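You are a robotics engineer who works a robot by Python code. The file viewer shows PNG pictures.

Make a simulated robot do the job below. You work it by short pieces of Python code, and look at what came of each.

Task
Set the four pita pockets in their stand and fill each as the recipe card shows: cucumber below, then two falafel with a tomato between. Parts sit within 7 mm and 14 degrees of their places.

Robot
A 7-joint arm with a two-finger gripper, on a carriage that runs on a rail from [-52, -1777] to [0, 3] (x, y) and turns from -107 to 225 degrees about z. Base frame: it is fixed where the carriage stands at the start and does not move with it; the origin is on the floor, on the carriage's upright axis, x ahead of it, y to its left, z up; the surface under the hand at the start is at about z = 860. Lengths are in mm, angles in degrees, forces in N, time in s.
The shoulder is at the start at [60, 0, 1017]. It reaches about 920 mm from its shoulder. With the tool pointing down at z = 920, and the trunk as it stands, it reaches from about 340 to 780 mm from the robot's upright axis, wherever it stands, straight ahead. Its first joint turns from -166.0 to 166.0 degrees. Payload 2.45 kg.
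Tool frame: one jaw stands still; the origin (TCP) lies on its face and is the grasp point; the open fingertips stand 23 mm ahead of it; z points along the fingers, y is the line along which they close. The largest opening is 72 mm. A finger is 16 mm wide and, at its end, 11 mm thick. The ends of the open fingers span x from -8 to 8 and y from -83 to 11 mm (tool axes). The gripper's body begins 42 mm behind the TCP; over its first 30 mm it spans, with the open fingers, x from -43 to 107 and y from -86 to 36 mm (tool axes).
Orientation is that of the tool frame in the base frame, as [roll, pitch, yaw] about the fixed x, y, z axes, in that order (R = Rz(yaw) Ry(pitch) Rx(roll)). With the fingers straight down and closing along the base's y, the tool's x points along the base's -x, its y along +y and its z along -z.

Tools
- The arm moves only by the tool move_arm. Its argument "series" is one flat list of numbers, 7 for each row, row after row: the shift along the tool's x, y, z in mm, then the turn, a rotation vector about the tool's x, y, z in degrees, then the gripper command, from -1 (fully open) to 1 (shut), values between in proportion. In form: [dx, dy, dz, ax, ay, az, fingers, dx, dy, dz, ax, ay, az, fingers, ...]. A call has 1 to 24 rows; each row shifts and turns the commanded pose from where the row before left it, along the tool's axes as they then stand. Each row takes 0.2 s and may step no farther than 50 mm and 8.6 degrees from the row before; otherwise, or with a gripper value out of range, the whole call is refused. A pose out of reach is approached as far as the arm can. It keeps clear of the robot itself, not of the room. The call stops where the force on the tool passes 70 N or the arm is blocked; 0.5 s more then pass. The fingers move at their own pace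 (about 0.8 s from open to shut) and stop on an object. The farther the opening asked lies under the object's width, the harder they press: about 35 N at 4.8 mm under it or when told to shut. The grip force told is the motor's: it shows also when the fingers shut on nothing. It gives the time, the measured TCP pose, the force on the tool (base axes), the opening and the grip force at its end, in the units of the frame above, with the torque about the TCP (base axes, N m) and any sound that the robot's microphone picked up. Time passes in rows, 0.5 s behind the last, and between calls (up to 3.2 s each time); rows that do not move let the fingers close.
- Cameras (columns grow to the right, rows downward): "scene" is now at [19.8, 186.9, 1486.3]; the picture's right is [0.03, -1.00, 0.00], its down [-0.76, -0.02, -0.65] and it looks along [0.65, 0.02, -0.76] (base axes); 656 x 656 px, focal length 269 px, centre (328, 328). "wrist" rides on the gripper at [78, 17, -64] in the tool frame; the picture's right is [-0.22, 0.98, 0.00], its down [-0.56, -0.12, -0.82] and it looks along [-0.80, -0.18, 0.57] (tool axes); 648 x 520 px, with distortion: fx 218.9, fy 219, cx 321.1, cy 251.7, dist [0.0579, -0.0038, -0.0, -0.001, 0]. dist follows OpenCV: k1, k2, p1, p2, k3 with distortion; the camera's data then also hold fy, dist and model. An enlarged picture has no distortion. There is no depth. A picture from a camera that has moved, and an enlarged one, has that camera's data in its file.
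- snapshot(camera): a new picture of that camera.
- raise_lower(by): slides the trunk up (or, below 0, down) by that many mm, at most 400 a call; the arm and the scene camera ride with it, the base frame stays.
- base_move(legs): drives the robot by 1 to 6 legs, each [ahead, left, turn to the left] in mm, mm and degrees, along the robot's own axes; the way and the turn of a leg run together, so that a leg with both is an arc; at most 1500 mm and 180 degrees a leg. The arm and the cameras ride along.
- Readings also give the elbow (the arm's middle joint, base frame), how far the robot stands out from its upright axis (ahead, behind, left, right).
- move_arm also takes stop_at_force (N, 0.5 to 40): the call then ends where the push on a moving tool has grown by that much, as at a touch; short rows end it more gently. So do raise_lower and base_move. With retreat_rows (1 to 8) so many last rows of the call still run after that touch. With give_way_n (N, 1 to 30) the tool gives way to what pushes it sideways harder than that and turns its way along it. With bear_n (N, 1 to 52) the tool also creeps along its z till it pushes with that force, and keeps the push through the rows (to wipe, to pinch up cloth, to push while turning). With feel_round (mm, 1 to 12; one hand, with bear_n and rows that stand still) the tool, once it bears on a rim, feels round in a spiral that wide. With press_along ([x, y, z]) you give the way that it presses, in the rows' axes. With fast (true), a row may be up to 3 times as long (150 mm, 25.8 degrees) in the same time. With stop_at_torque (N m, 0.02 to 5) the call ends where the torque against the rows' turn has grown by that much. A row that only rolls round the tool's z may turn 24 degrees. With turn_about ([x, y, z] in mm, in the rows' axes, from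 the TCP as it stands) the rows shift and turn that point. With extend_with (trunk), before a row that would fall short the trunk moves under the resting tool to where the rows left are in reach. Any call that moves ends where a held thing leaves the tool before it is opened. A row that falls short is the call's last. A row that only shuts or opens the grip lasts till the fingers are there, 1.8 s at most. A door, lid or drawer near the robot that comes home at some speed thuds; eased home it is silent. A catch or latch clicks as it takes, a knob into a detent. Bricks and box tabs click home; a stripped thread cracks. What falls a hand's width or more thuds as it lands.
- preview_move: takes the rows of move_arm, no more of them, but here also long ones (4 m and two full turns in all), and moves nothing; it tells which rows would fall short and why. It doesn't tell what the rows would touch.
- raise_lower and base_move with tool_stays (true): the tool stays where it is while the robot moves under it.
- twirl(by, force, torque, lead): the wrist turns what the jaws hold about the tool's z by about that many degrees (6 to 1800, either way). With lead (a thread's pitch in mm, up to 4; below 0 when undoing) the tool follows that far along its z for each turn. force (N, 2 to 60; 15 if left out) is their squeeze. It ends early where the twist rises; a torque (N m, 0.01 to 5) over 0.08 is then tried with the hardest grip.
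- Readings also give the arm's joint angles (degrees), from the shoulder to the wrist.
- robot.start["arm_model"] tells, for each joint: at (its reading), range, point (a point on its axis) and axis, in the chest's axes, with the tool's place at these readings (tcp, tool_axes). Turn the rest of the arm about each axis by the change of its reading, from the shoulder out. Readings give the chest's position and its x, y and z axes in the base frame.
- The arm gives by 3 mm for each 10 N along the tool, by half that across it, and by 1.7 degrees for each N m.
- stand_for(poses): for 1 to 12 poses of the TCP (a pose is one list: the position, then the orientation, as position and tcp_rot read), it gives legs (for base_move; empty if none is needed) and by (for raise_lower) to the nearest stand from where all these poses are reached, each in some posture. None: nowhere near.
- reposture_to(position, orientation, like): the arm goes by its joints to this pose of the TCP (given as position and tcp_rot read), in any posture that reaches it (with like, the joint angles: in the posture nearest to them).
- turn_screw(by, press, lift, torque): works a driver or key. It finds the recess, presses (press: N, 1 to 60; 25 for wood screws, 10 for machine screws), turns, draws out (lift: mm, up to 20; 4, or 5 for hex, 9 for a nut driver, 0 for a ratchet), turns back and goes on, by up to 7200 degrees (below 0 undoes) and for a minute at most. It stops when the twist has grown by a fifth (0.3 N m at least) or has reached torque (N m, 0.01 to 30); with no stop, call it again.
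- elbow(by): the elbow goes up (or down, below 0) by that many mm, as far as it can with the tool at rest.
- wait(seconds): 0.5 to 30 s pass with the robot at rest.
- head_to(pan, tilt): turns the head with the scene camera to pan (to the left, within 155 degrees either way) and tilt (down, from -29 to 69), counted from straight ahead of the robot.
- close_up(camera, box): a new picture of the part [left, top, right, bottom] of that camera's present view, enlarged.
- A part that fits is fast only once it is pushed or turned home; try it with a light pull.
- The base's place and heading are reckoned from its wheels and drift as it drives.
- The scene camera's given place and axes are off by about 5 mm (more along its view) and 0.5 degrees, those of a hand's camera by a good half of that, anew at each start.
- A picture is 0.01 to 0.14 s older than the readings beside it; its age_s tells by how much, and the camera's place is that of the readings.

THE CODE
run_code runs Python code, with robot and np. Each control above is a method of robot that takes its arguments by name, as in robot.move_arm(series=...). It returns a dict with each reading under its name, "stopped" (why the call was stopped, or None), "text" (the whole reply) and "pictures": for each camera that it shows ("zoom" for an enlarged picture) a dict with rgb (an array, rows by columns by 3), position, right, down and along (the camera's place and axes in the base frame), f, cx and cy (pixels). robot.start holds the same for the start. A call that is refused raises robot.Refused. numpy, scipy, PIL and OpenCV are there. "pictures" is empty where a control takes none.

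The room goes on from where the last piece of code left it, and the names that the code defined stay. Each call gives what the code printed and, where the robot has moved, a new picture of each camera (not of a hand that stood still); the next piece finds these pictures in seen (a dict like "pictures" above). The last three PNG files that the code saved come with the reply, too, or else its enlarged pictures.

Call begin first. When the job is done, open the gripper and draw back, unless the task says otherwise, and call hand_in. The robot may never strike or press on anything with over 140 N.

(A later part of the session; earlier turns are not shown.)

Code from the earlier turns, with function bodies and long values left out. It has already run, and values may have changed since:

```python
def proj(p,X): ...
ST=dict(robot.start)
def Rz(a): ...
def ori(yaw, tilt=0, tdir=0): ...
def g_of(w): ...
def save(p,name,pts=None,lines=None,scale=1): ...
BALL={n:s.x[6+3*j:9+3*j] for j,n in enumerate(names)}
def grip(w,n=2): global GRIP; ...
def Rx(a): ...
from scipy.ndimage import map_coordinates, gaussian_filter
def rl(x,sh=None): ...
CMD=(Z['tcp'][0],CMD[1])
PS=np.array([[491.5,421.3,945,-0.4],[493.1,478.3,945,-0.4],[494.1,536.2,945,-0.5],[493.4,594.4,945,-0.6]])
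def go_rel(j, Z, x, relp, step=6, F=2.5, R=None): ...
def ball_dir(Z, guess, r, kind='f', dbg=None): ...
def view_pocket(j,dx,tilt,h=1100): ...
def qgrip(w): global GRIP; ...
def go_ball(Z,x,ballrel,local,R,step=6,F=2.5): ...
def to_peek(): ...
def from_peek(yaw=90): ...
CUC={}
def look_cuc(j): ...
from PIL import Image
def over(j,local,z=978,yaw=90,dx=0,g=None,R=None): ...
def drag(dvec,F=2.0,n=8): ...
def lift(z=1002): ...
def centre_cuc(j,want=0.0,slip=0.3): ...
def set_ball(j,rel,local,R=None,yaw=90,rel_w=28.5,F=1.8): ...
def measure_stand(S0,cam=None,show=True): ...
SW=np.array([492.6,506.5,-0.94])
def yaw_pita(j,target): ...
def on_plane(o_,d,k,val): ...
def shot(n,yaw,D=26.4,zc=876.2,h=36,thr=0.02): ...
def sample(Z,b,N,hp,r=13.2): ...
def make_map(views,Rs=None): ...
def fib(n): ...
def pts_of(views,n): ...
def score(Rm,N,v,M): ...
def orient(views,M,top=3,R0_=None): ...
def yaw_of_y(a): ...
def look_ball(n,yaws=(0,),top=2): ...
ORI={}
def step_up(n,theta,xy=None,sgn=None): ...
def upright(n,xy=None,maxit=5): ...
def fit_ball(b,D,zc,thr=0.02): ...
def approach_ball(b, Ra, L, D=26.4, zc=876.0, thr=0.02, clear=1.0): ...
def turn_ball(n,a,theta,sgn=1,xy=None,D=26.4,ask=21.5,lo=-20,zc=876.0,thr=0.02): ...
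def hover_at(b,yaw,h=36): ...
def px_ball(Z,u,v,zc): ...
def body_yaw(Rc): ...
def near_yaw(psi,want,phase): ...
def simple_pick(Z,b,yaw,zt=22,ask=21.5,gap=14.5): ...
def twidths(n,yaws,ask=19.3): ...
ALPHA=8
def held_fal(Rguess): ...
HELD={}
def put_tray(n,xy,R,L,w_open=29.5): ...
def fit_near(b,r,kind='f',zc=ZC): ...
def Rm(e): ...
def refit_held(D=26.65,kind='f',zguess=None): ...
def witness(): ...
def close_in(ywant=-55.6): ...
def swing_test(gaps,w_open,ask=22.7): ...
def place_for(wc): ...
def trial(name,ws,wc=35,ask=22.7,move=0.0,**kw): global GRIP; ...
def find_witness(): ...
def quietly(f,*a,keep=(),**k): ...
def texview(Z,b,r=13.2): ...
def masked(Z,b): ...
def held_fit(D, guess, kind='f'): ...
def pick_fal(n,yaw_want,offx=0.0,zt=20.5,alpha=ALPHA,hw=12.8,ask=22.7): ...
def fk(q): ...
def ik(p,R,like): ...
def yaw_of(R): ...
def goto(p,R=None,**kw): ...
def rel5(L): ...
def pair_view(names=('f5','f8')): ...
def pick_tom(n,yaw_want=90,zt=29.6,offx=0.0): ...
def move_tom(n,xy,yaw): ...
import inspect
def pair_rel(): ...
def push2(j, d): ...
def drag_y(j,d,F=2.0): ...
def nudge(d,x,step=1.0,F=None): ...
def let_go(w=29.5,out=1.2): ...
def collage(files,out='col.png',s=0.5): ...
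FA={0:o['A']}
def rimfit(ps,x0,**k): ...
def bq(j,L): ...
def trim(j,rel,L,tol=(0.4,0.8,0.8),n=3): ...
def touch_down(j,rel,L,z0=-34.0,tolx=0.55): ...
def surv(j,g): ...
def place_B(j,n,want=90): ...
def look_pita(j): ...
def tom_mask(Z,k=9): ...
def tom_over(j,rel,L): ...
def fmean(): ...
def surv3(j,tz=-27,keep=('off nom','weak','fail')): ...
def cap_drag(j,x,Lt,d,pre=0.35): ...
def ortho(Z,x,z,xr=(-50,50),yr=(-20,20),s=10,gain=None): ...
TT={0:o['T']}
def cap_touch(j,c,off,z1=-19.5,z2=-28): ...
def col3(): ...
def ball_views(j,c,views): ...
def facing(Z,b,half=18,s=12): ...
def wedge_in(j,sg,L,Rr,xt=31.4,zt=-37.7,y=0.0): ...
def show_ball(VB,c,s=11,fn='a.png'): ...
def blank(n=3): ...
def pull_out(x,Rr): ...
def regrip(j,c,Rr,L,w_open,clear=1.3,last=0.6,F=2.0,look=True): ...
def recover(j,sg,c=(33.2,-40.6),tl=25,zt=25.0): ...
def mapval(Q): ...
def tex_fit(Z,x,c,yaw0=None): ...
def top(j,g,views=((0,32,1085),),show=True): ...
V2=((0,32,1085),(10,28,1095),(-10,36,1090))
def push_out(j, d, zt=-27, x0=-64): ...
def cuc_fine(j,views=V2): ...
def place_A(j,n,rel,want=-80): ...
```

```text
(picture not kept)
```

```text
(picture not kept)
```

```python
def cuc_near(Z,x,sg=-1):
    xs=sg*np.arange(10,28,0.05); ys=np.arange(-3,3,0.25); X_,Y_=np.meshgrid(xs,ys); P=x[:3]+np.stack([X_.ravel(),Y_.ravel(),np.full(X_.size,-50.4)],1)@Rz(x[3]).T; uv=proj(Z,P)
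    a=Z['rgb'].astype(float); ch=[map_coordinates(a[...,k],[uv[:,1],uv[:,0]],order=1).reshape(X_.shape).mean(0) for k in range(2)]
    g=ch[0]/ch[1]; m=g<(np.median(g[np.abs(xs)<15])+np.median(g[np.abs(xs)>25]))/2; return xs[np.nonzero(m)[0][-1]]
def slide_ball(j,c,d,off=(0,0),z1=-19.0,pre=0.4,lost=0.2):
    quietly(from_peek,90)
    Lt=np.array([0,-1.0,23.0]); Rr=ori(90+PS[j,3]); tgt=np.array([c[0]+off[0],c[1]+off[1]])
    Z,x=quietly(over,j,Lt,R=Rr,dx=tgt[0],z=975,g=g_of(2))
    r=quietly(go_ball,Z,x,[tgt[0],tgt[1],-15],Lt,Rr,step=6); assert not r['stopped']
    Z,x,q=quietly(trim,j,[tgt[0],tgt[1],z1],Lt,tol=(1,1,1),n=2)
    for m in range(4):
        r=nudge([0,0,z1-5.5-q[2]],x,step=0.35,F=1.5); Z,x,q=bq(j,Lt)
        if not r['stopped'] or q[2]<z1-2.0: break
    assert r['stopped'],'no touch'
    q0=q; d=np.array(d,float); dd=d*(1+lost/np.linalg.norm(d))
    nudge([0,0,-pre],x,step=0.2); nudge([dd[0],dd[1],0],x,step=0.25); f=fmean(); Z,x,q1=bq(j,Lt); print('touch z %.1f'%q0[2],'finger moved',q1-q0,f)
    nudge([0,0,2.5],x,step=0.25); nudge([0,0,8],x,step=3); quietly(lift); quietly(to_peek)
for it in range(4):
    slide_ball(0,FA[0],(0.7,-0.5 if it<2 else -0.1),off=(1,2))
    o=top(0,{'A':FA[0][:2]+[0.5,0]},V2[:1]); Z,x=quietly(view_pocket,0,*V2[0]); print('   cucumber near end %.2f'%cuc_near(Z,x))
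    if o['A'][3]<0.6: print('fell'); break
    FA[0]=o['A']
    if FA[0][0]>22.5: break
blank(2)
```

```text
touch z -21.5 finger moved [ 0.76  0.41 -0.06] [-0.1  0.2  1.4]
pocket 0 A x 21.04 y -2.56 yaw 1 q 0.91 (sd 0.00)
   cucumber near end -22.05
touch z -21.7 finger moved [ 0.19  0.42 -0.8 ] [0.  0.  1.5]
pocket 0 A x 21.13 y -2.49 yaw 1 q 0.90 (sd 0.00)
   cucumber near end -21.95
touch z -21.5 finger moved [1.53 0.77 0.04] [-1.3  0.1 -0.1]
pocket 0 A x 21.32 y -2.31 yaw 1 q 0.91 (sd 0.00)
   cucumber near end -21.90
touch z -21.5 finger moved [-0.1  -1.   -0.05] [ 0.4  0.1 -1. ]
pocket 0 A x 21.35 y -2.50 yaw 1 q 0.90 (sd 0.00)
   cucumber near end -21.80
at 3098 s; pictures: scene, wrist, top.png, z0.png, z1.png
```

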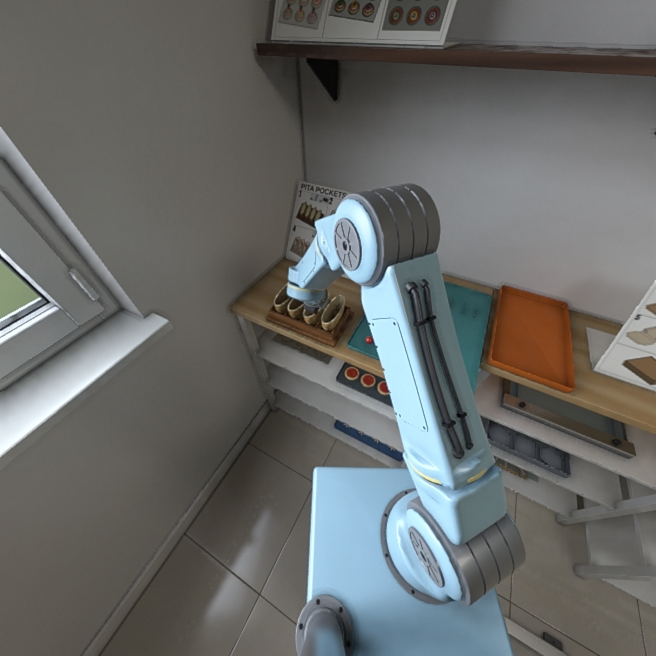

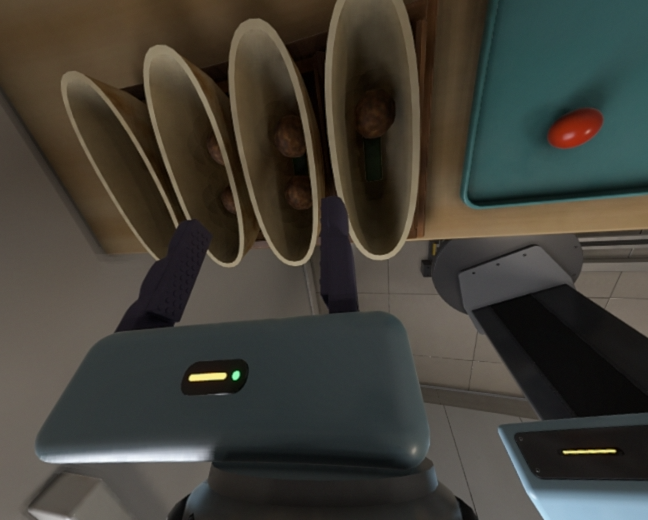

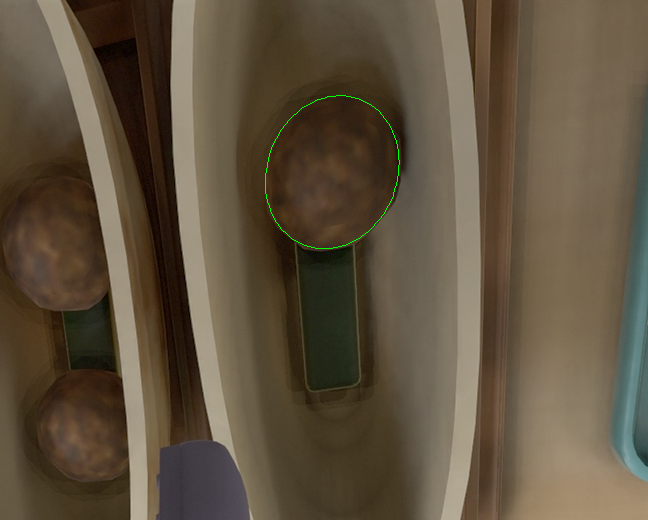

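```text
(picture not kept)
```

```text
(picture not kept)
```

```python
def creep(j,L,x,target,axis,tol=0.2,n=8,first=0.6):
    # go along axis (pita axes) until the tool point L reaches target, from one side only
    axis=np.array(axis,float)
    for it in range(n):
        Z,x,q=bq(j,L); e=target-q@axis
        if e<tol: break
        nudge(axis*(e*first if e>0.6 else max(e*0.8,0.25)),x,step=0.3)
    return Z,x,q
def side_push(j,xf,y,zt=-41.0):
    quietly(from_peek,90)
    Lt=np.array([0,-13.0,23.0]); Rr=ori(90+PS[j,3])
    Z,x=quietly(over,j,Lt,R=Rr,dx=xf-4,z=975,g=g_of(2))
    r=quietly(go_ball,Z,x,[xf-4.5,y,-20],Lt,Rr,step=6); assert not r['stopped']
    Z,x,q=bq(j,Lt); r=nudge(np.array([xf-4,y,zt])-q,x,step=3,F=2.5); assert not r['stopped']
    Z,x,q=quietly(trim,j,[xf-3,y,zt],Lt,tol=(0.7,0.7,1),n=2)
    Z,x,q=creep(j,Lt,x,xf,[1,0,0]); print('finger face at',q)
    nudge([-3,0,0],x,step=0.5); nudge([0,0,22],x,step=4); quietly(lift); quietly(to_peek); return q[0]
xf=FA[0][0]-13.35+0.0
for it in range(4):
    a=side_push(0,xf,-1.5)
    o=top(0,{'A':FA[0][:2]+[0.4,0]},V2[:1]); Z,x=quietly(view_pocket,0,*V2[0]); ce=cuc_near(Z,x); print('   cucumber near end %.2f'%ce,'ball rel cucumber centre %.2f'%(o['A'][0]-ce-22.63),'gap %.2f'%(o['A'][0]-a))
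    if o['A'][3]<0.6: print('fell'); break
    FA[0]=o['A']; xf+=0.5
    if FA[0][0]-ce-22.63>22.3: break
blank(2)
```

```text
finger face at [  8.39  -2.06 -41.65]
pocket 0 A x 21.33 y -2.53 yaw 1 q 0.90 (sd 0.00)
   cucumber near end -21.70 ball rel cucumber centre 20.40 gap 12.95
finger face at [  8.97  -3.81 -40.37]
pocket 0 A x 21.75 y -2.52 yaw 1 q 0.91 (sd 0.00)
   cucumber near end -21.90 ball rel cucumber centre 21.02 gap 12.78
finger face at [  9.36  -1.52 -40.3 ]
pocket 0 A x 23.23 y -2.58 yaw 1 q 0.90 (sd 0.00)
   cucumber near end -21.75 ball rel cucumber centre 22.35 gap 13.87
at 3157 s; pictures: scene, wrist, top.png, z0.png, z1.png
```

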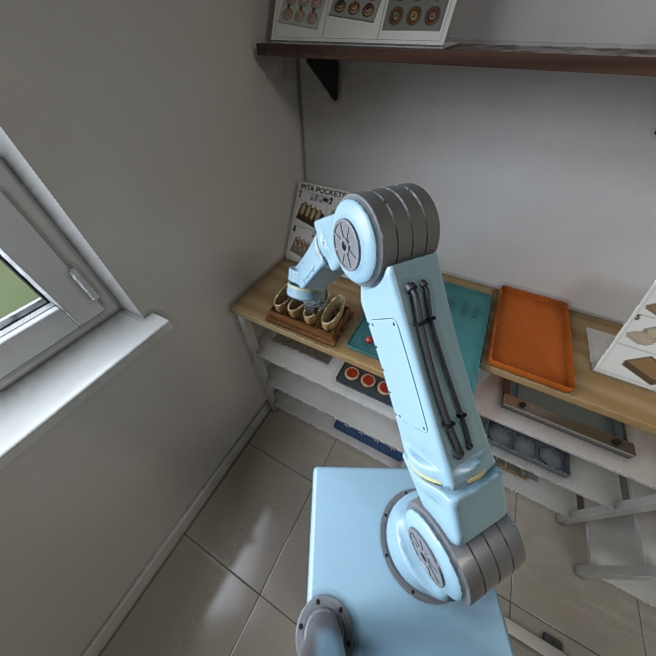

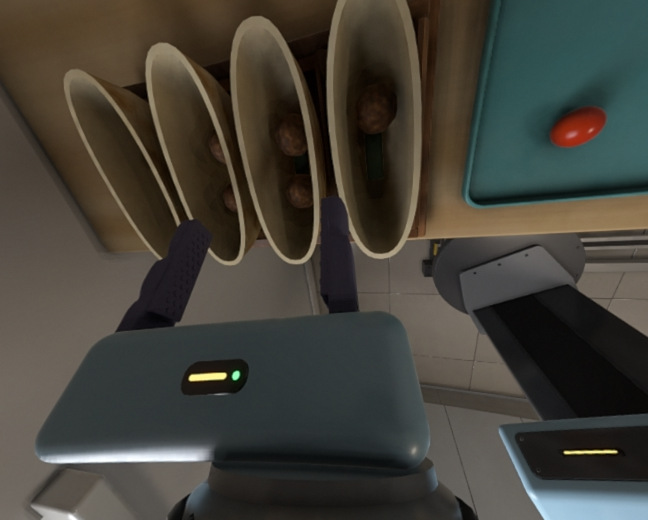

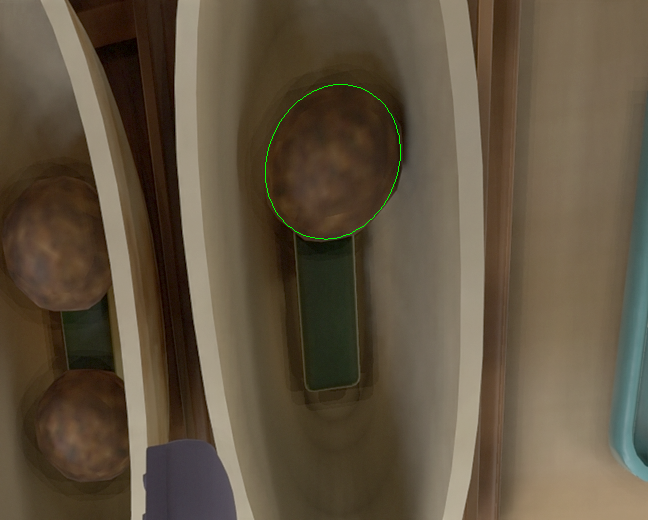

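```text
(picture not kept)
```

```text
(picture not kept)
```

```python
FA[0]=o['A']; Z,x=quietly(view_pocket,0,*V2[0]); o_,d,gb,info=ball_dir(Z,x[:3]+Rz(x[3])@np.array([23,-2.5,-37.1]),13.2); print('outline',Rz(x[3]).T@(on_plane(o_,d,2,x[2]-37.1)-x[:3]))
quietly(from_peek,90); Lt=np.array([0,-13.0,23.0]); Rr=ori(90+PS[0,3])
Z,x=quietly(over,0,Lt,R=Rr,dx=-5,z=968,g=g_of(2)); nudge([3,0,0],x,step=0.5); c0=CMD[0].copy(); rows_=[]
for it in range(10):
    Z,x,q=bq(0,Lt); rows_.append(np.r_[Rz(x[3]).T@(CMD[0]-c0),q,Z['tcp'][0]-c0]); nudge([0.4,0,0],x,step=0.2)
A_=np.array(rows_); print(np.c_[A_[:,0],A_[:,3:6]-A_[:,:3]-(A_[:,3:6]-A_[:,:3]).mean(0),A_[:,6:9]-A_[:,:3]].round(2))
blank()
```

```text
outline [ 23.1   -2.66 -37.1 ]
[[ 0.    0.48 -0.17 -0.08  0.97  0.22 -0.58]
 [ 0.4   0.08 -0.11 -0.03  0.48  0.43 -0.46]
 [ 0.8   0.43  0.29  0.14  1.88  0.42  0.37]
 [ 1.2   0.14  0.36 -0.04  1.48  0.33  0.28]
 [ 1.6  -0.26  0.34 -0.01  1.08  0.33  0.38]
 [ 2.   -0.27 -0.4  -0.11  1.04 -2.14  0.82]
 [ 2.4   0.13 -0.2   0.14  2.2  -0.32 -0.44]
 [ 2.8  -0.08 -0.19 -0.04  1.79 -0.42 -0.54]
 [ 3.2  -0.49 -0.18 -0.07  1.39 -0.42 -0.54]
 [ 3.6  -0.18  0.26  0.11  1.29  0.2   1.  ]]
at 3170 s; pictures: scene, wrist, z0.png, z1.png, z2.png
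```

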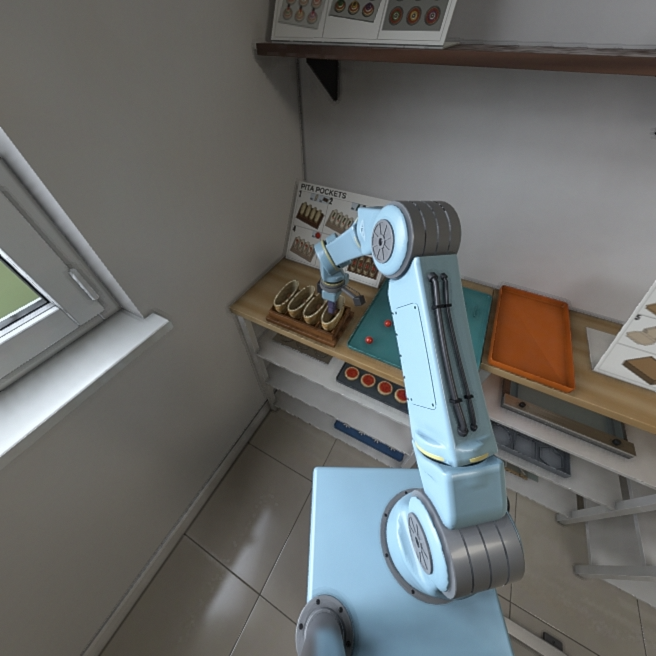

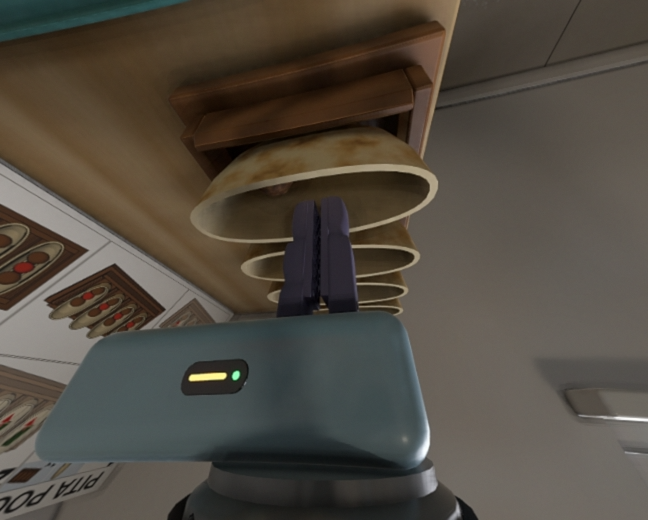

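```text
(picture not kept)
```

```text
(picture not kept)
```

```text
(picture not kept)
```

```python
quietly(lift); quietly(to_peek)
xf=9.7
for it in range(6):
    a=side_push(0,xf,-1.5,zt=-39.5)
    o=top(0,{'A':FA[0][:2]+[0.3,0]},V2[:1]); Z,x=quietly(view_pocket,0,*V2[0]); ce=cuc_near(Z,x); print('   cucumber near end %.2f'%ce,'ball rel cucumber centre %.2f'%(o['A'][0]-ce-22.63),'gap %.2f'%(o['A'][0]-a))
    if o['A'][3]<0.6: print('fell'); break
    moved=o['A'][0]-FA[0][0]; FA[0]=o['A']; xf+=0.35
    if FA[0][0]-ce-22.63>23.6: break
blank(2)
```

```text
finger face at [  9.67  -1.83 -39.55]
pocket 0 A x 23.27 y -2.61 yaw 1 q 0.90 (sd 0.00)
   cucumber near end -21.70 ball rel cucumber centre 22.34 gap 13.60
finger face at [ 11.08  -1.13 -38.86]
pocket 0 A x 25.16 y -2.29 yaw 6 q 0.33 (sd 0.00)
   cucumber near end -21.80 ball rel cucumber centre 24.33 gap 14.07
fell
at 3212 s; pictures: scene, wrist, top.png, z0.png, z1.png
```

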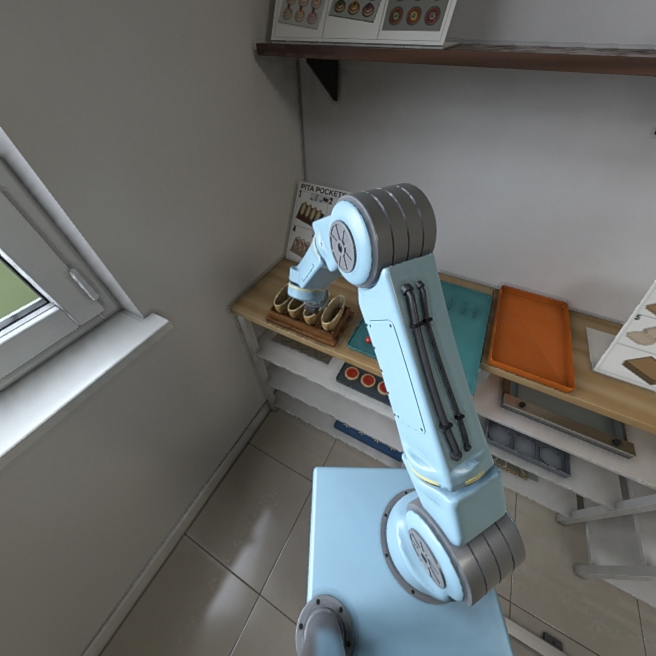

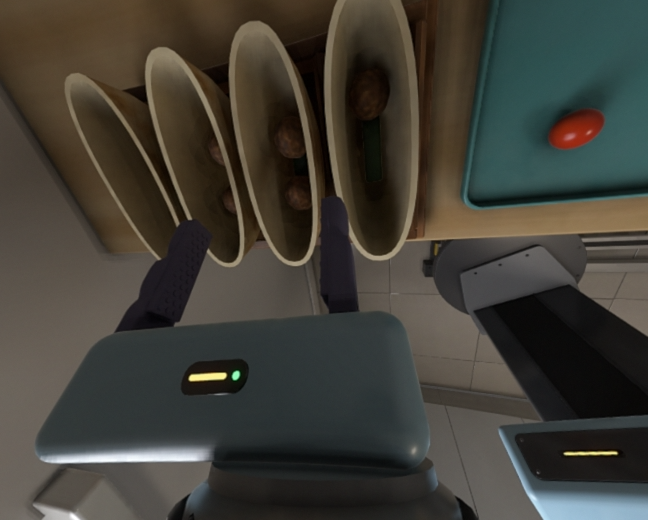

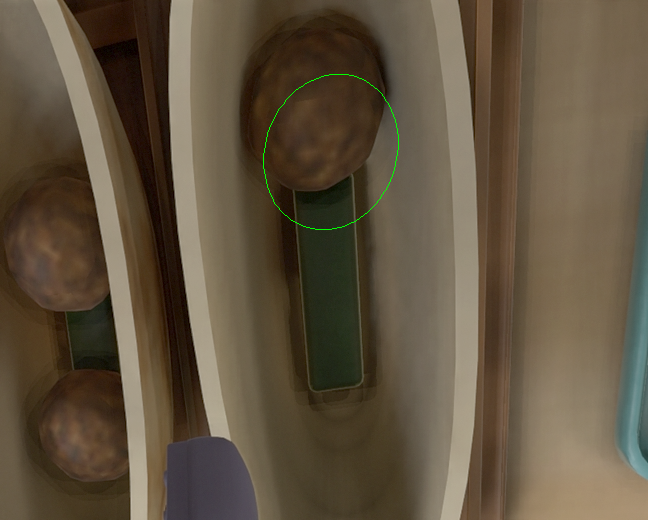

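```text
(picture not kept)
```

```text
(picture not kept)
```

```python
quietly(from_peek,90)
res=recover(0,1,c=(34.0,-40.2)); blank()
if res:
    Rr,L=res; quietly(put_tray,'f7',(620,100),Rr,L,w_open=30)
    vs,Rb=look_ball('f7',(90,),top=1); quietly(upright,'f7',keep=('==',)); print(ORI['f7'][:,2],BALL['f7'])
    def tray_to_peek():
        p,Rc_=CMD; quietly(goto,[p[0],p[1],1005],Rc_,step=25,gain=0.15,quiet=True); quietly(goto,[520,350,1020],ori(60),gain=0.15,quiet=True); quietly(to_peek)
    tray_to_peek(); e=cuc_fine(0,V2[:1]); S,off=measure_stand(SW,cam=[SW[0]+12,SW[1]+5,1200]); blank()
```

```text
pre [ 27.89   0.36 -26.54]
mid False [0.0, -0.1, -0.2]
in True seen [ 33.44   2.15 -39.99] reckoned [ 31.93  -0.06 -42.91] [-0.3, 0.2, 0.2]
grip ask 22.2 -> 24.8 gf 19.3 F [-0.6, -0.3, -0.2] None
held 24.8 18.9
ball [629.29 104.75 876.2 ] D 26.52 q 0.011
   corr 0.77 overlap 0.72 pole [ 0.97  0.26 -0.  ] tilt 90 yaw -133
== f7 lat 0 turn 25
== f7 lat -26 turn 28
== f7 lat -54 turn 34
[ 0.01 -0.01  1.  ] [628.93 101.47 876.2 ]
cucumber ends [[-23.35, 21.95]] centre -0.70
stand [492.45 508.25  -0.98   1.02] res 0.3 match [0.59 0.82 0.67 0.52 0.95 0.81]
[[ 0.98 -0.91  1.52]
 [-1.37  0.19 -2.1 ]
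 [-0.39 -0.95 -3.02]
 [-1.26 -0.92  2.88]]
at 3315 s; pictures: scene, wrist, z0.png, z1.png, z2.png
```

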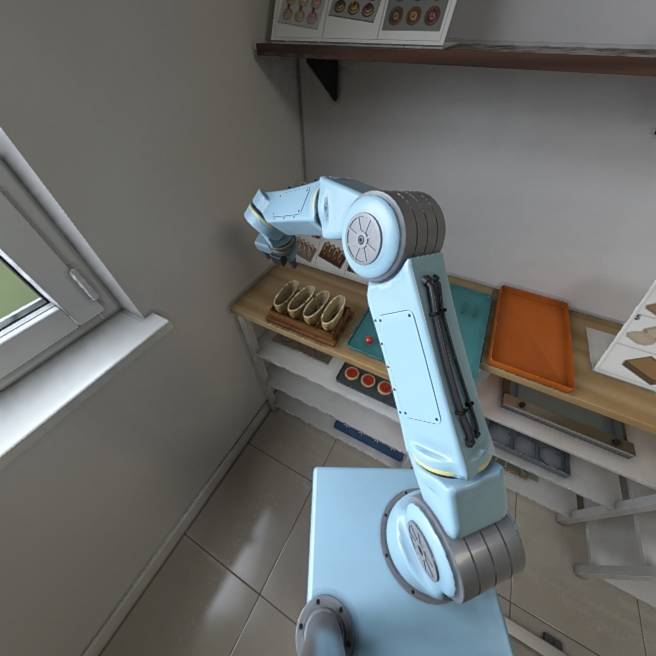

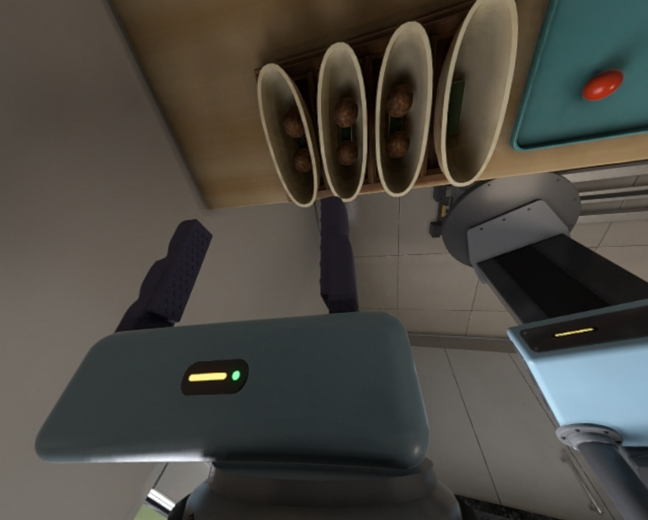

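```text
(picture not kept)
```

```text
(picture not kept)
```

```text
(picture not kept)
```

```python
quietly(from_peek,90); quietly(centre_cuc,0,0.1,keep=('start','pita'))
Z,x=quietly(over,0,[0,0,23],g=g_of(10),dx=-25); quietly(lift)
PSb=PS[0].copy(); quietly(push2,0,-1.2,keep=('moved',)); PS[0]=PSb+[-1,0,0,0]
quietly(to_peek); e=cuc_fine(0,V2[:1]); S,off=measure_stand(SW,cam=[SW[0]+12,SW[1]+5,1200]); blank()
```

```text
pocket 0 start [ -1.79   3.23 -25.99] pita [493.43 418.22 945.76  -0.36]
    [  0.93   0.63 -25.07] pita [491.96 418.52 945.01   0.42] [0.5, -0.6, 1.5]
   [-32.01  -0.64 -19.01] [492.83 420.53 945.36   0.15] moved 0.5
   [-32.58   0.3  -19.14] [492.7  421.89 945.42   0.43] moved 0.6
   [-34.1    0.82 -19.95] [491.72 421.55 944.7    0.42] moved -0.3
   [-34.89   0.12 -19.88] [491.63 420.4  944.77   0.16] moved 0.4
   [-35.39   0.07 -20.12] [492.41 419.79 945.3    0.65] moved 0.7
   [-35.5   -0.21 -19.94] [492.5  419.99 945.11   0.53] moved 1.1
cucumber ends [[-23.25, 22.05]] centre -0.60
stand [491.98 507.35  -1.     1.02] res 0.7 match [0.59 0.83 0.59 0.6  0.95 0.8 ]
[[ 0.56 -0.68  1.85]
 [-1.33  0.21 -2.09]
 [-0.32 -1.   -3.05]
 [-1.19 -0.98  2.83]]
at 3351 s; pictures: scene, wrist, z0.png, z1.png, z2.png
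```

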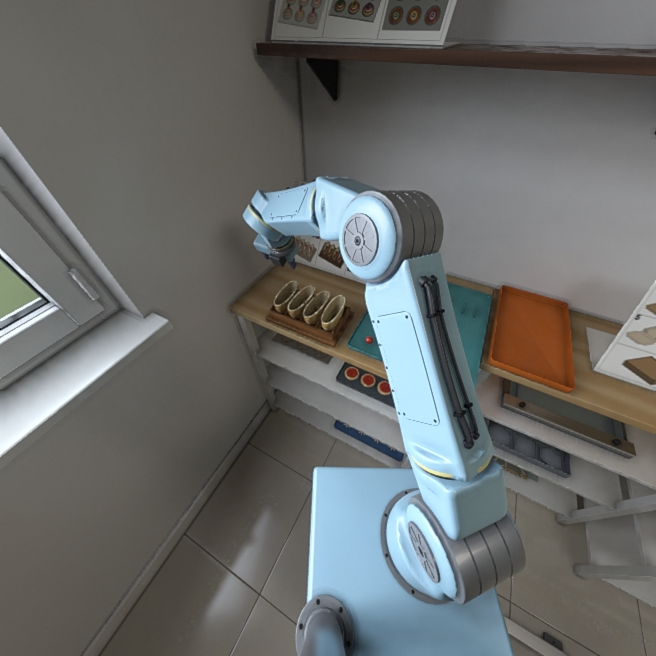

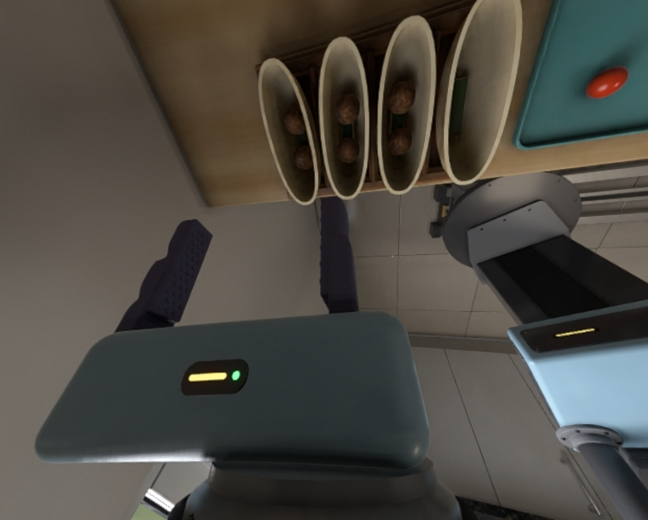

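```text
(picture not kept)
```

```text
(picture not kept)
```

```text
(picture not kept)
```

```python
def cuc_drag(j,d,at=0.0):
    quietly(from_peek,90); Z,x=quietly(over,j,[0,0,23],g=g_of(2),dx=at)
    r=quietly(go_rel,j,Z,x,[at-1,CUC[j][1],-48.7+23+6],step=6,F=2.5); assert not r['stopped']
    Z,x,q=bq(j,[0,0,0]); r=nudge([0,CUC[j][1]-q[1],-10],x,step=0.8,F=1.5); assert r['stopped']
    drag([0,0,0],n=2); drag(Rz(x[3])@np.array([d,0,0]),n=6); quietly(lift); quietly(to_peek)
for it in range(3):
    cuc_drag(0,0.3-CUC[0][0]+0.5); e=cuc_fine(0,V2[:1])
    if CUC[0][0]>-0.05: break
S,off=measure_stand(SW,cam=[SW[0]+12,SW[1]+5,1200]); blank()
```

```text
cucumber ends [[-23.0, 22.25]] centre -0.37
cucumber ends [[-23.35, 21.8]] centre -0.77
cucumber ends [[-22.9, 22.25]] centre -0.32
stand [493.29 506.77  -1.01   1.02] res 0.6 match [0.59 0.83 0.6  0.58 0.95 0.77]
[[ 0.41 -0.76  1.87]
 [-1.33  0.17 -2.1 ]
 [-0.35 -0.98 -3.04]
 [-1.21 -0.97  2.86]]
at 3410 s; pictures: scene, wrist, z0.png, z1.png, z2.png
```

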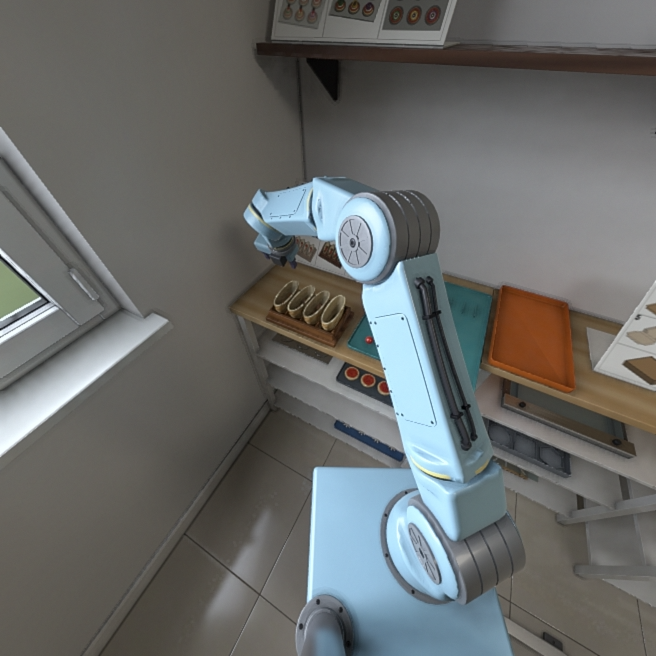

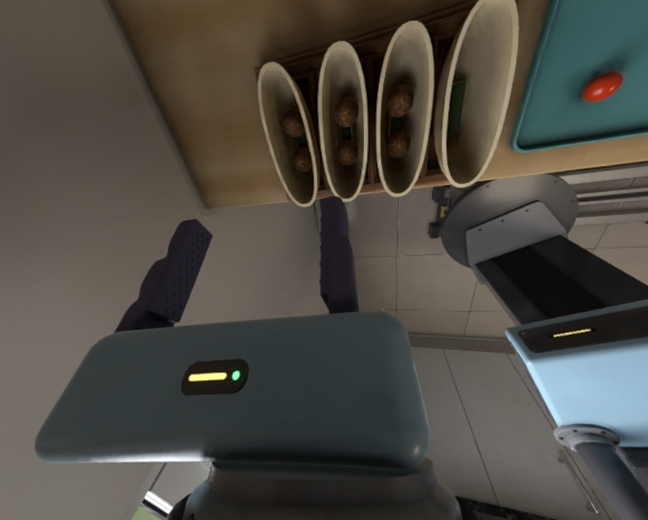

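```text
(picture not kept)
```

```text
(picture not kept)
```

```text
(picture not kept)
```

```python
SG={0:-1,1:1,2:-1,3:-1}
def tgtA(j): return np.array([CUC[j][0]+21.5,0.2-SG[j]*2.85])
def finish_A(j,L,Rr):
    rel=tgtA(j)+[0.33,0.7]
    Z,x,q=quietly(touch_down,j,rel,L,tolx=0.45,keep=('touch',)); assert -0.9<q[0]-rel[0]<0.6 and q[2]<-35.2
    let_go(); quietly(to_peek)
    o=top(j,{'A':tgtA(j)},V2[:1]); FA[j]=o['A']; Z,x=quietly(view_pocket,j,*V2[0]); CUC[j][0]=cuc_near(Z,x)+22.63; print('cucumber centre %.2f'%CUC[j][0],'A rel %.2f'%(FA[j][0]-CUC[j][0]))
def place_A(j,n,want=-80):
    quietly(from_peek,0)
    L=quietly(pick_fal,n,want,offx=-SG[j]*2.8,keep=('HELD',)); L=np.array([L[0],-HELD['w']/2-0.1,L[2]])
    assert abs(HELD['lean']).max()<5 and abs(HELD['cy'])<6
    Rr=ori(-90+PS[j,3]-HELD['cy'])@Rx(-ALPHA)
    Z,x,q,Rr=quietly(set_ball,j,tgtA(j)+[0,0.7+SG[j]*0.7],L,R=Rr)
    finish_A(j,L,Rr)
place_A(0,'f7'); blank(2)
```

```text
HELD f7 w 25.5 gf 19.3 L [  3.37 -12.64  20.04] z est [19.9 20.2] q 0.01 corr 0.75 lean x,y [ 0.3 -0.8] corner off -0.5
touch True [ 21.28   3.07 -35.98] [0.0, 0.4, -0.2]
pocket 0 A x 20.24 y 1.96 yaw -0 q 0.89 (sd 0.00)
cucumber centre -0.32 A rel 20.56
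at 3456 s; pictures: scene, wrist, top.png, z0.png, z1.png
```

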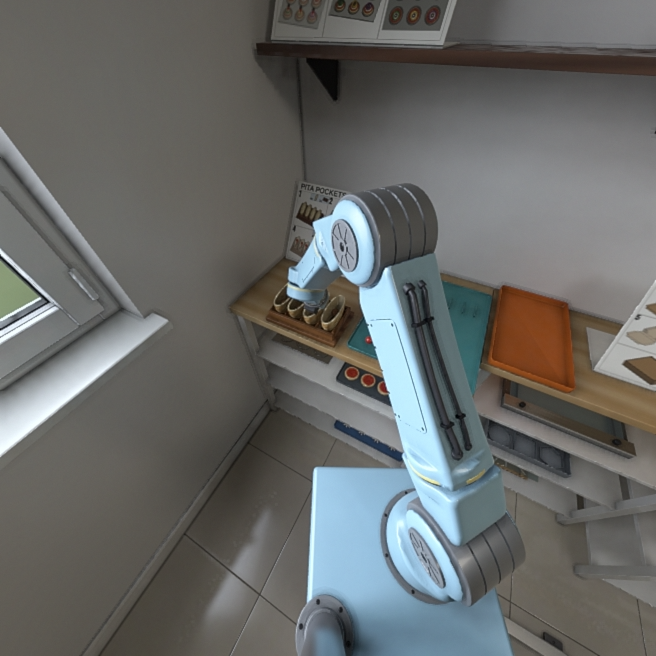

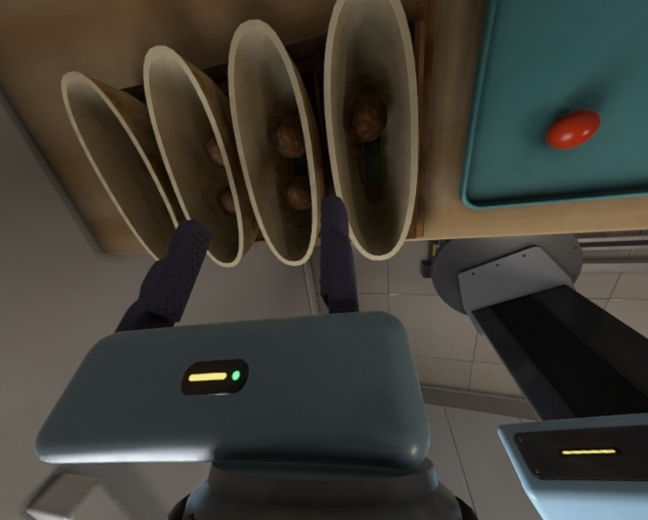

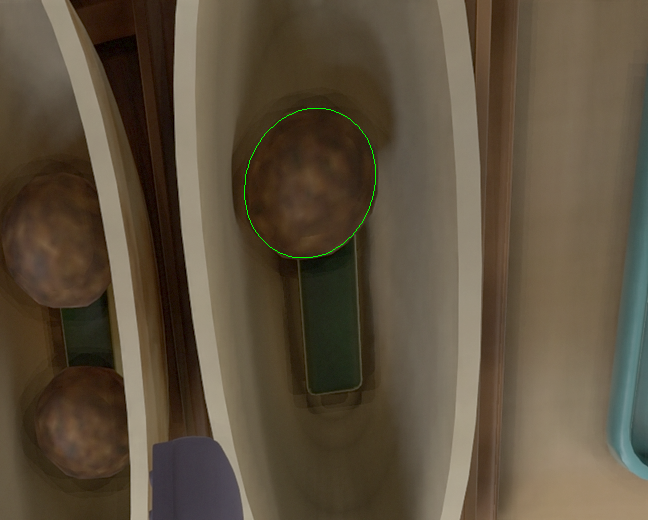

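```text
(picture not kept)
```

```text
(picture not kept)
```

```python
OFFA=np.array([0.65,0.95])
def finish_A(j,L,Rr):
    rel=tgtA(j)+OFFA
    for k in range(4):
        Z,x,q=quietly(trim,j,[rel[0],rel[1],-34.6],L,tol=(0.35,0.45,0.6),n=4)
        for m in range(3):
            r=nudge([0,0,-3.5],x,step=0.6,F=1.5); Z,x,q=bq(j,L)
            if r['stopped'] and q[2]<-35.5: break
        print('touch',q,'want',rel)
        if -0.5<q[0]-rel[0]<0.4 and abs(q[1]-rel[1])<0.7: break
        if k<3: nudge([0,0,1.6],x)
    assert -0.9<q[0]-rel[0]<0.6 and q[2]<-35.2
    let_go(); quietly(to_peek)
    o=top(j,{'A':tgtA(j)},V2[:1]); FA[j]=o['A']; Z,x=quietly(view_pocket,j,*V2[0]); CUC[j][0]=cuc_near(Z,x)+22.63; print('cucumber centre %.2f'%CUC[j][0],'A rel %.2f'%(FA[j][0]-CUC[j][0]),'offset',q[:2]-FA[j][:2])
def shift_A(j):
    quietly(from_peek,0); Rr=ori(-90+PS[j,3])@Rx(-ALPHA); L=np.array([-SG[j]*2.0,-12.75,20.8])
    c=np.r_[FA[j][:2]+OFFA,-36.1]
    Z,x,q=regrip(j,c,Rr,L,32,clear=1.7,last=0.7); assert q[2]<-35
    L=L+Rr.T@Rz(x[3])@(c-q); r=grip(22.9); assert r['grasp_force']>5; L[1]=-r['width']/2-0.1
    nudge([0,0,1.6],x,step=0.6); finish_A(j,L,Rr)
shift_A(0); blank(2)
```

```text
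pre [ 20.48   3.55 -20.98]
mid False [-0.8, 0.9, -0.1]
[ 22.83   1.47 -31.44]
in False seen [ 21.9    3.6  -35.29] reckoned [ 20.64   4.35 -35.47] [0.4, 0.3, 0.2]
grip ask 22.9 -> 25.2 gf 17.9 F [-0.7, -0.2, -0.1] None
touch [ 21.66   3.8  -36.8 ] want [21.83  4.  ]
pocket 0 A x 21.62 y 2.65 yaw -0 q 0.89 (sd 0.00)
cucumber centre -0.47 A rel 22.09 offset [0.04 1.15]
at 3496 s; pictures: scene, wrist, top.png, z0.png, z1.png
```

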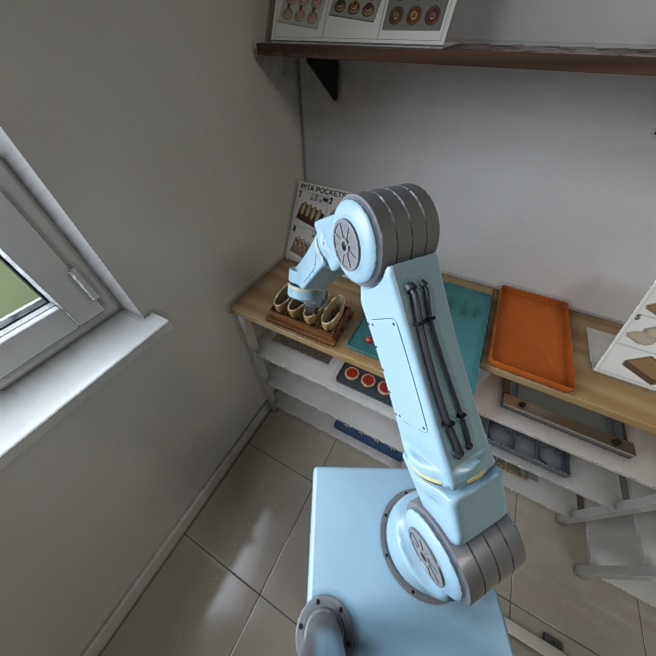

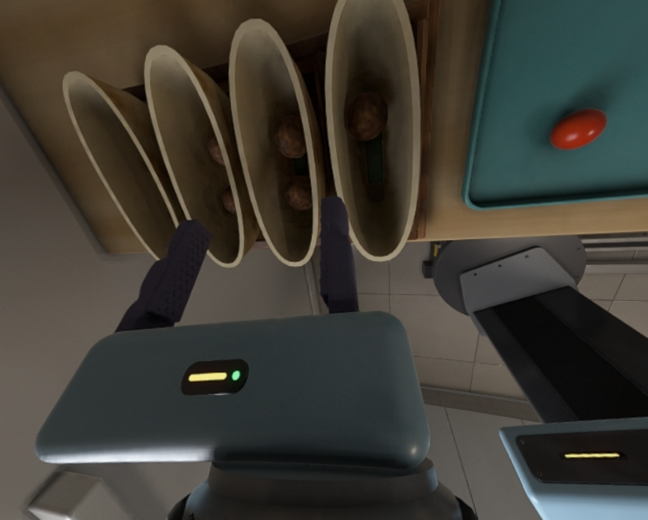

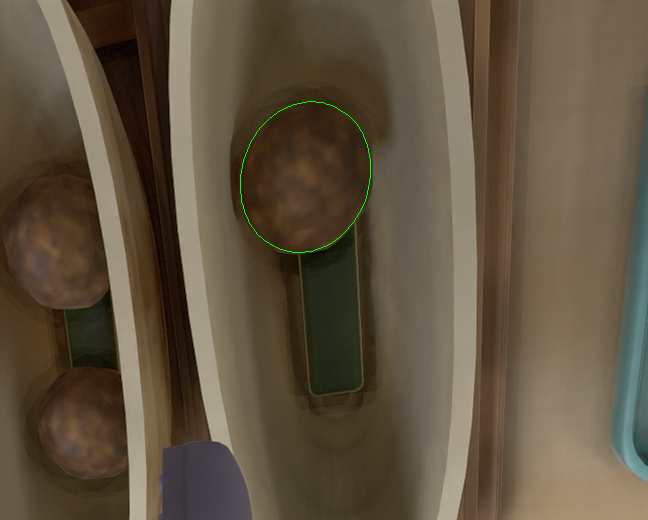

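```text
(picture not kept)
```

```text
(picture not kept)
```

```python
def place_T(j,n,want=-45):
    s=SG[j]; quietly(from_peek,0)
    X=quietly(pick_tom,n,want,zt=26.4,offx=s*4.0,keep=('HELD',)); L=np.array([X[0],-ST['width']/2,X[2]]); assert ST['width']>20.3
    Rr=ori(-90+PS[j,3]); rel=np.array([FA[j][0]+0.5-13.35-1.5-11-ST['width']/2,s*4.0+0.95]); p,Rc_=CMD
    quietly(goto,[p[0],p[1],1005],Rc_,step=25,gain=0.15,quiet=True); quietly(goto,[510,350,1005],Rr,gain=0.15,quiet=True)
    Z,x=quietly(over,j,L,R=Rr,dx=rel[0]-1,z=980)
    r=quietly(go_ball,Z,x,[rel[0]-1.5,rel[1],-17],L,Rr,step=6); assert not r['stopped']
    Z,x,q=quietly(trim,j,[rel[0]-1,rel[1],-26],L,tol=(0.6,0.7,1.5),n=2)
    Z,x,q=quietly(trim,j,[rel[0]-0.3,rel[1],-32],L,tol=(0.5,0.6,1.0),n=3)
    r=nudge(np.array([rel[0],rel[1],-36.8])-q,x,step=0.7,F=1.6); Z,x,q=bq(j,L); print('release at',q,'want',rel,bool(r['stopped']))
    assert abs(q[0]-rel[0])<1.1 and q[2]<-35
    qgrip(26); nudge([0,0,7],x,step=1.0); nudge([0,0,20],x,step=5); quietly(lift); quietly(to_peek)
    o=top(j,{'A':FA[j],'T':(rel[0]-1,s*4)},V2[:1]); FA[j]=o['A']; TT[j]=o['T']
place_T(0,'t3'); blank(2)
```

```text
HELD t3 w 21.4 gf 14.5 L [ -4.47 -10.68  25.83] q 0.05
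release at [-15.34  -4.02 -37.22] want [-14.43  -3.05] False
pocket 0 A x 21.66 y 2.64 yaw -0 q 0.89 (sd 0.00)  T x -16.17 y -4.97 yaw 0 q 0.07 (sd 0.00)
at 3540 s; pictures: scene, wrist, top.png, z0.png, z1.png
```

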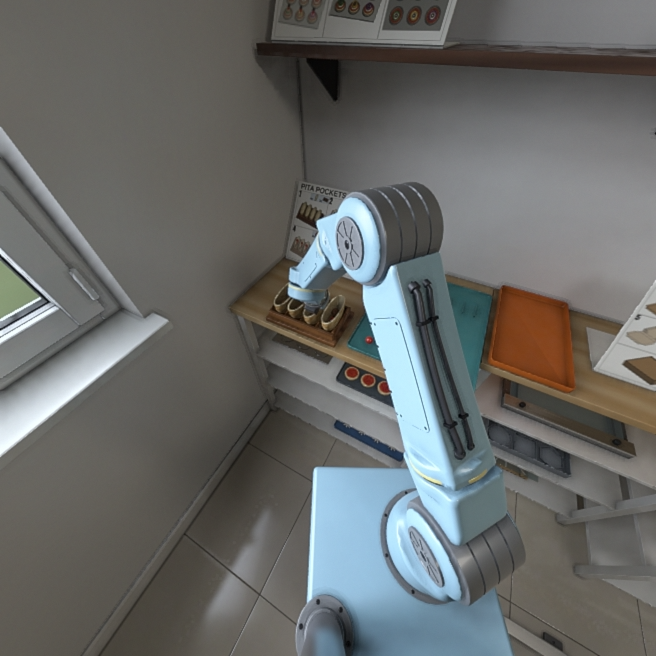

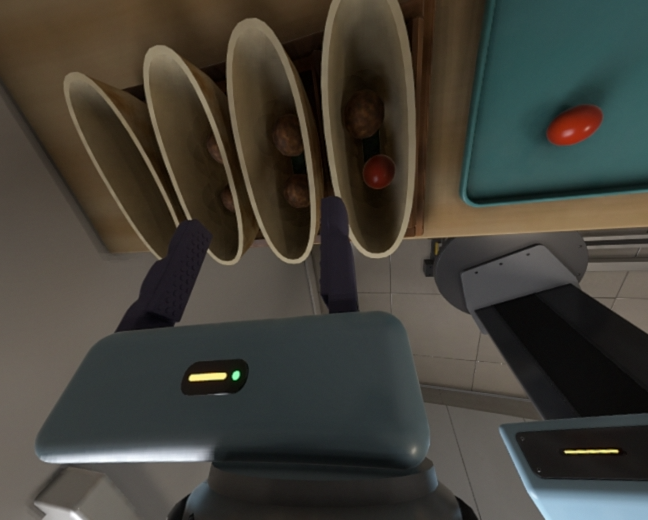

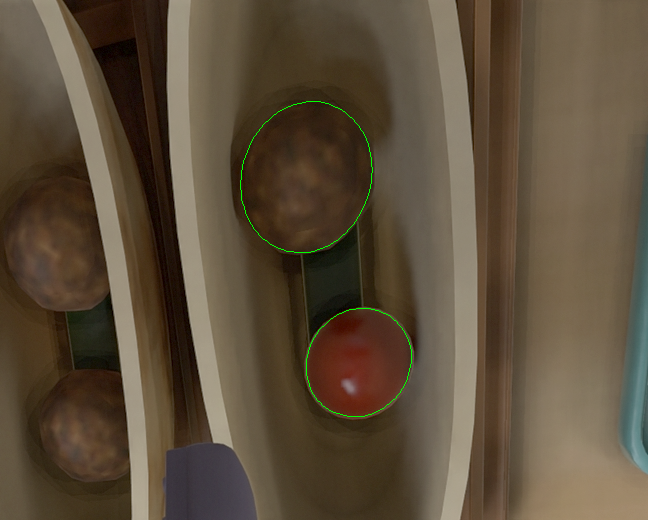

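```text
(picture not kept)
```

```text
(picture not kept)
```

```python
def drag_T(j,xt,yt=None):
    c=TT[j]; yt=c[1] if yt is None else yt
    quietly(from_peek,90); Lt=np.array([0,-1.0,23.0]); Rr=ori(90+PS[j,3]); tgt=np.array([c[0]-4.0,c[1]*0.6])
    Z,x=quietly(over,j,Lt,R=Rr,dx=tgt[0],z=975,g=g_of(2))
    r=quietly(go_ball,Z,x,[tgt[0]-1.5,tgt[1],-15],Lt,Rr,step=6); assert not r['stopped']
    Z,x,q=quietly(trim,j,[tgt[0],tgt[1],-22],Lt,tol=(0.8,1,0.8),n=2)
    for m in range(4):
        r=nudge([0,0,-27.5-q[2]],x,step=0.35,F=1.5); Z,x,q=bq(j,Lt)
        if not r['stopped'] or q[2]<-24.2: break
    assert r['stopped'],'no touch'
    q0=q; nudge([0,0,-0.45],x,step=0.2); D=np.array([xt-c[0],yt-c[1]]); n=max(1,int(np.ceil((D[0]-2)/5))) if D[0]>3 else 0
    for k in range(n+1):
        goal=D if k==n else D*(1-2/D[0])*(k+1)/n
        e=goal-(q-q0)[:2]; f=fmean(); dz=float(np.clip((f[2]-1.5)*0.15,-0.25,0.25)) if k else 0
        nudge([e[0],e[1]*0.5,dz],x,step=0.5); Z,x,q=bq(j,Lt); print('   finger',q-q0,f)
    nudge([0,0,2.5],x,step=0.25); nudge([0,0,8],x,step=3); quietly(lift); quietly(to_peek)
    o=top(j,{'A':FA[j],'T':(xt-0.5,yt)},V2[:1]); FA[j]=o['A']; TT[j]=o['T']; Z,x=quietly(view_pocket,j,*V2[0])
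    if TT[j][0]>-8:
        xs=np.arange(-27,-17,0.05); CUC[j][0]=cuc_near2(Z,x)+22.63
    print('cucumber centre %.2f'%CUC[j][0],'A rel %.2f'%(FA[j][0]-CUC[j][0]),'T rel %.2f'%(TT[j][0]-CUC[j][0]),'normal distance %.2f'%((FA[j][0]-TT[j][0])*0.924+abs(FA[j][1]-TT[j][1])*0.383))
def cuc_near2(Z,x):
    xs=-np.arange(17,28,0.05); ys=np.arange(-3,3,0.25); X_,Y_=np.meshgrid(xs,ys); P=x[:3]+np.stack([X_.ravel(),Y_.ravel(),np.full(X_.size,-50.4)],1)@Rz(x[3]).T; uv=proj(Z,P)
    a=Z['rgb'].astype(float); ch=[map_coordinates(a[...,k],[uv[:,1],uv[:,0]],order=1).reshape(X_.shape).mean(0) for k in range(2)]
    g=ch[0]/ch[1]; m=g<(np.median(g[np.abs(xs)<20])+np.median(g[np.abs(xs)>25]))/2; return xs[np.nonzero(m)[0][-1]]
drag_T(0,FA[0][0]-21.7-1.0); blank(2)
```

```text
finger [ 3.66 -0.16  0.01] [-0.9  0.1  2.1]
   finger [ 9.57 -0.33  0.23] [-0.6  0.6  2.7]
   finger [13.38 -0.47  0.19] [1.3 0.5 2.5]
   finger [14.67 -0.01 -0.21] [-0.9  0.1  1.1]
pocket 0 A x 21.70 y 2.67 yaw -1 q 0.89 (sd 0.00)  T x -9.50 y -5.60 yaw 0 q 0.09 (sd 0.00)
cucumber centre -0.47 A rel 22.17 T rel -9.03 normal distance 31.99
at 3572 s; pictures: scene, wrist, top.png, z0.png, z1.png
```

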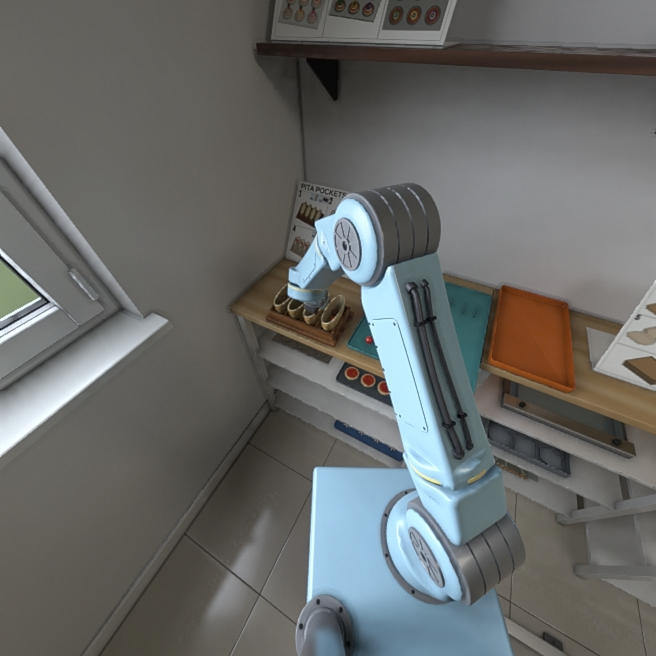

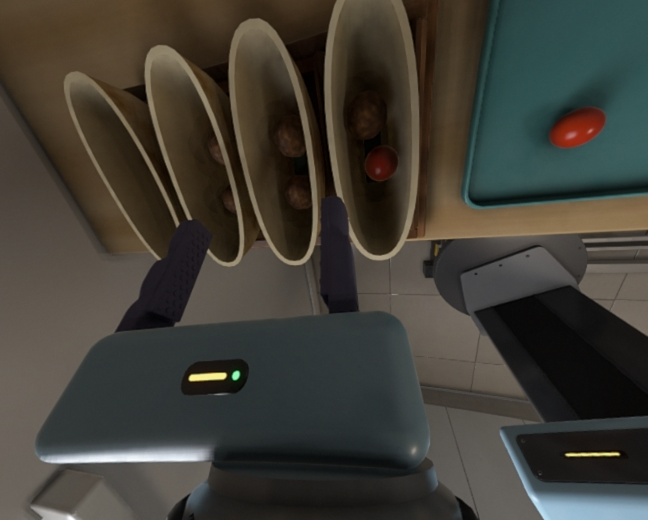

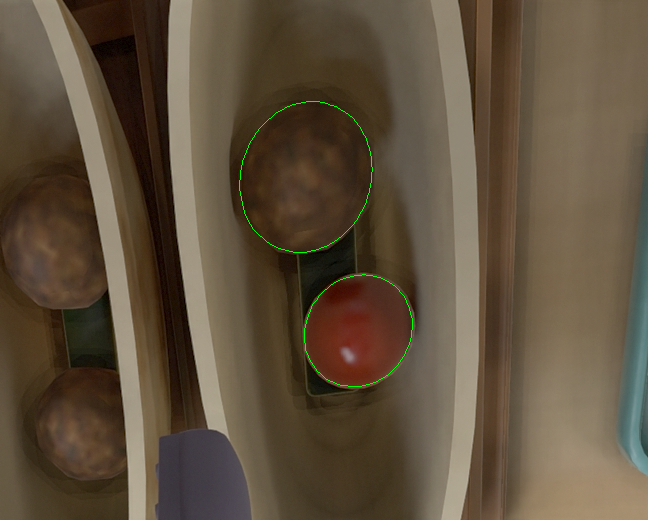

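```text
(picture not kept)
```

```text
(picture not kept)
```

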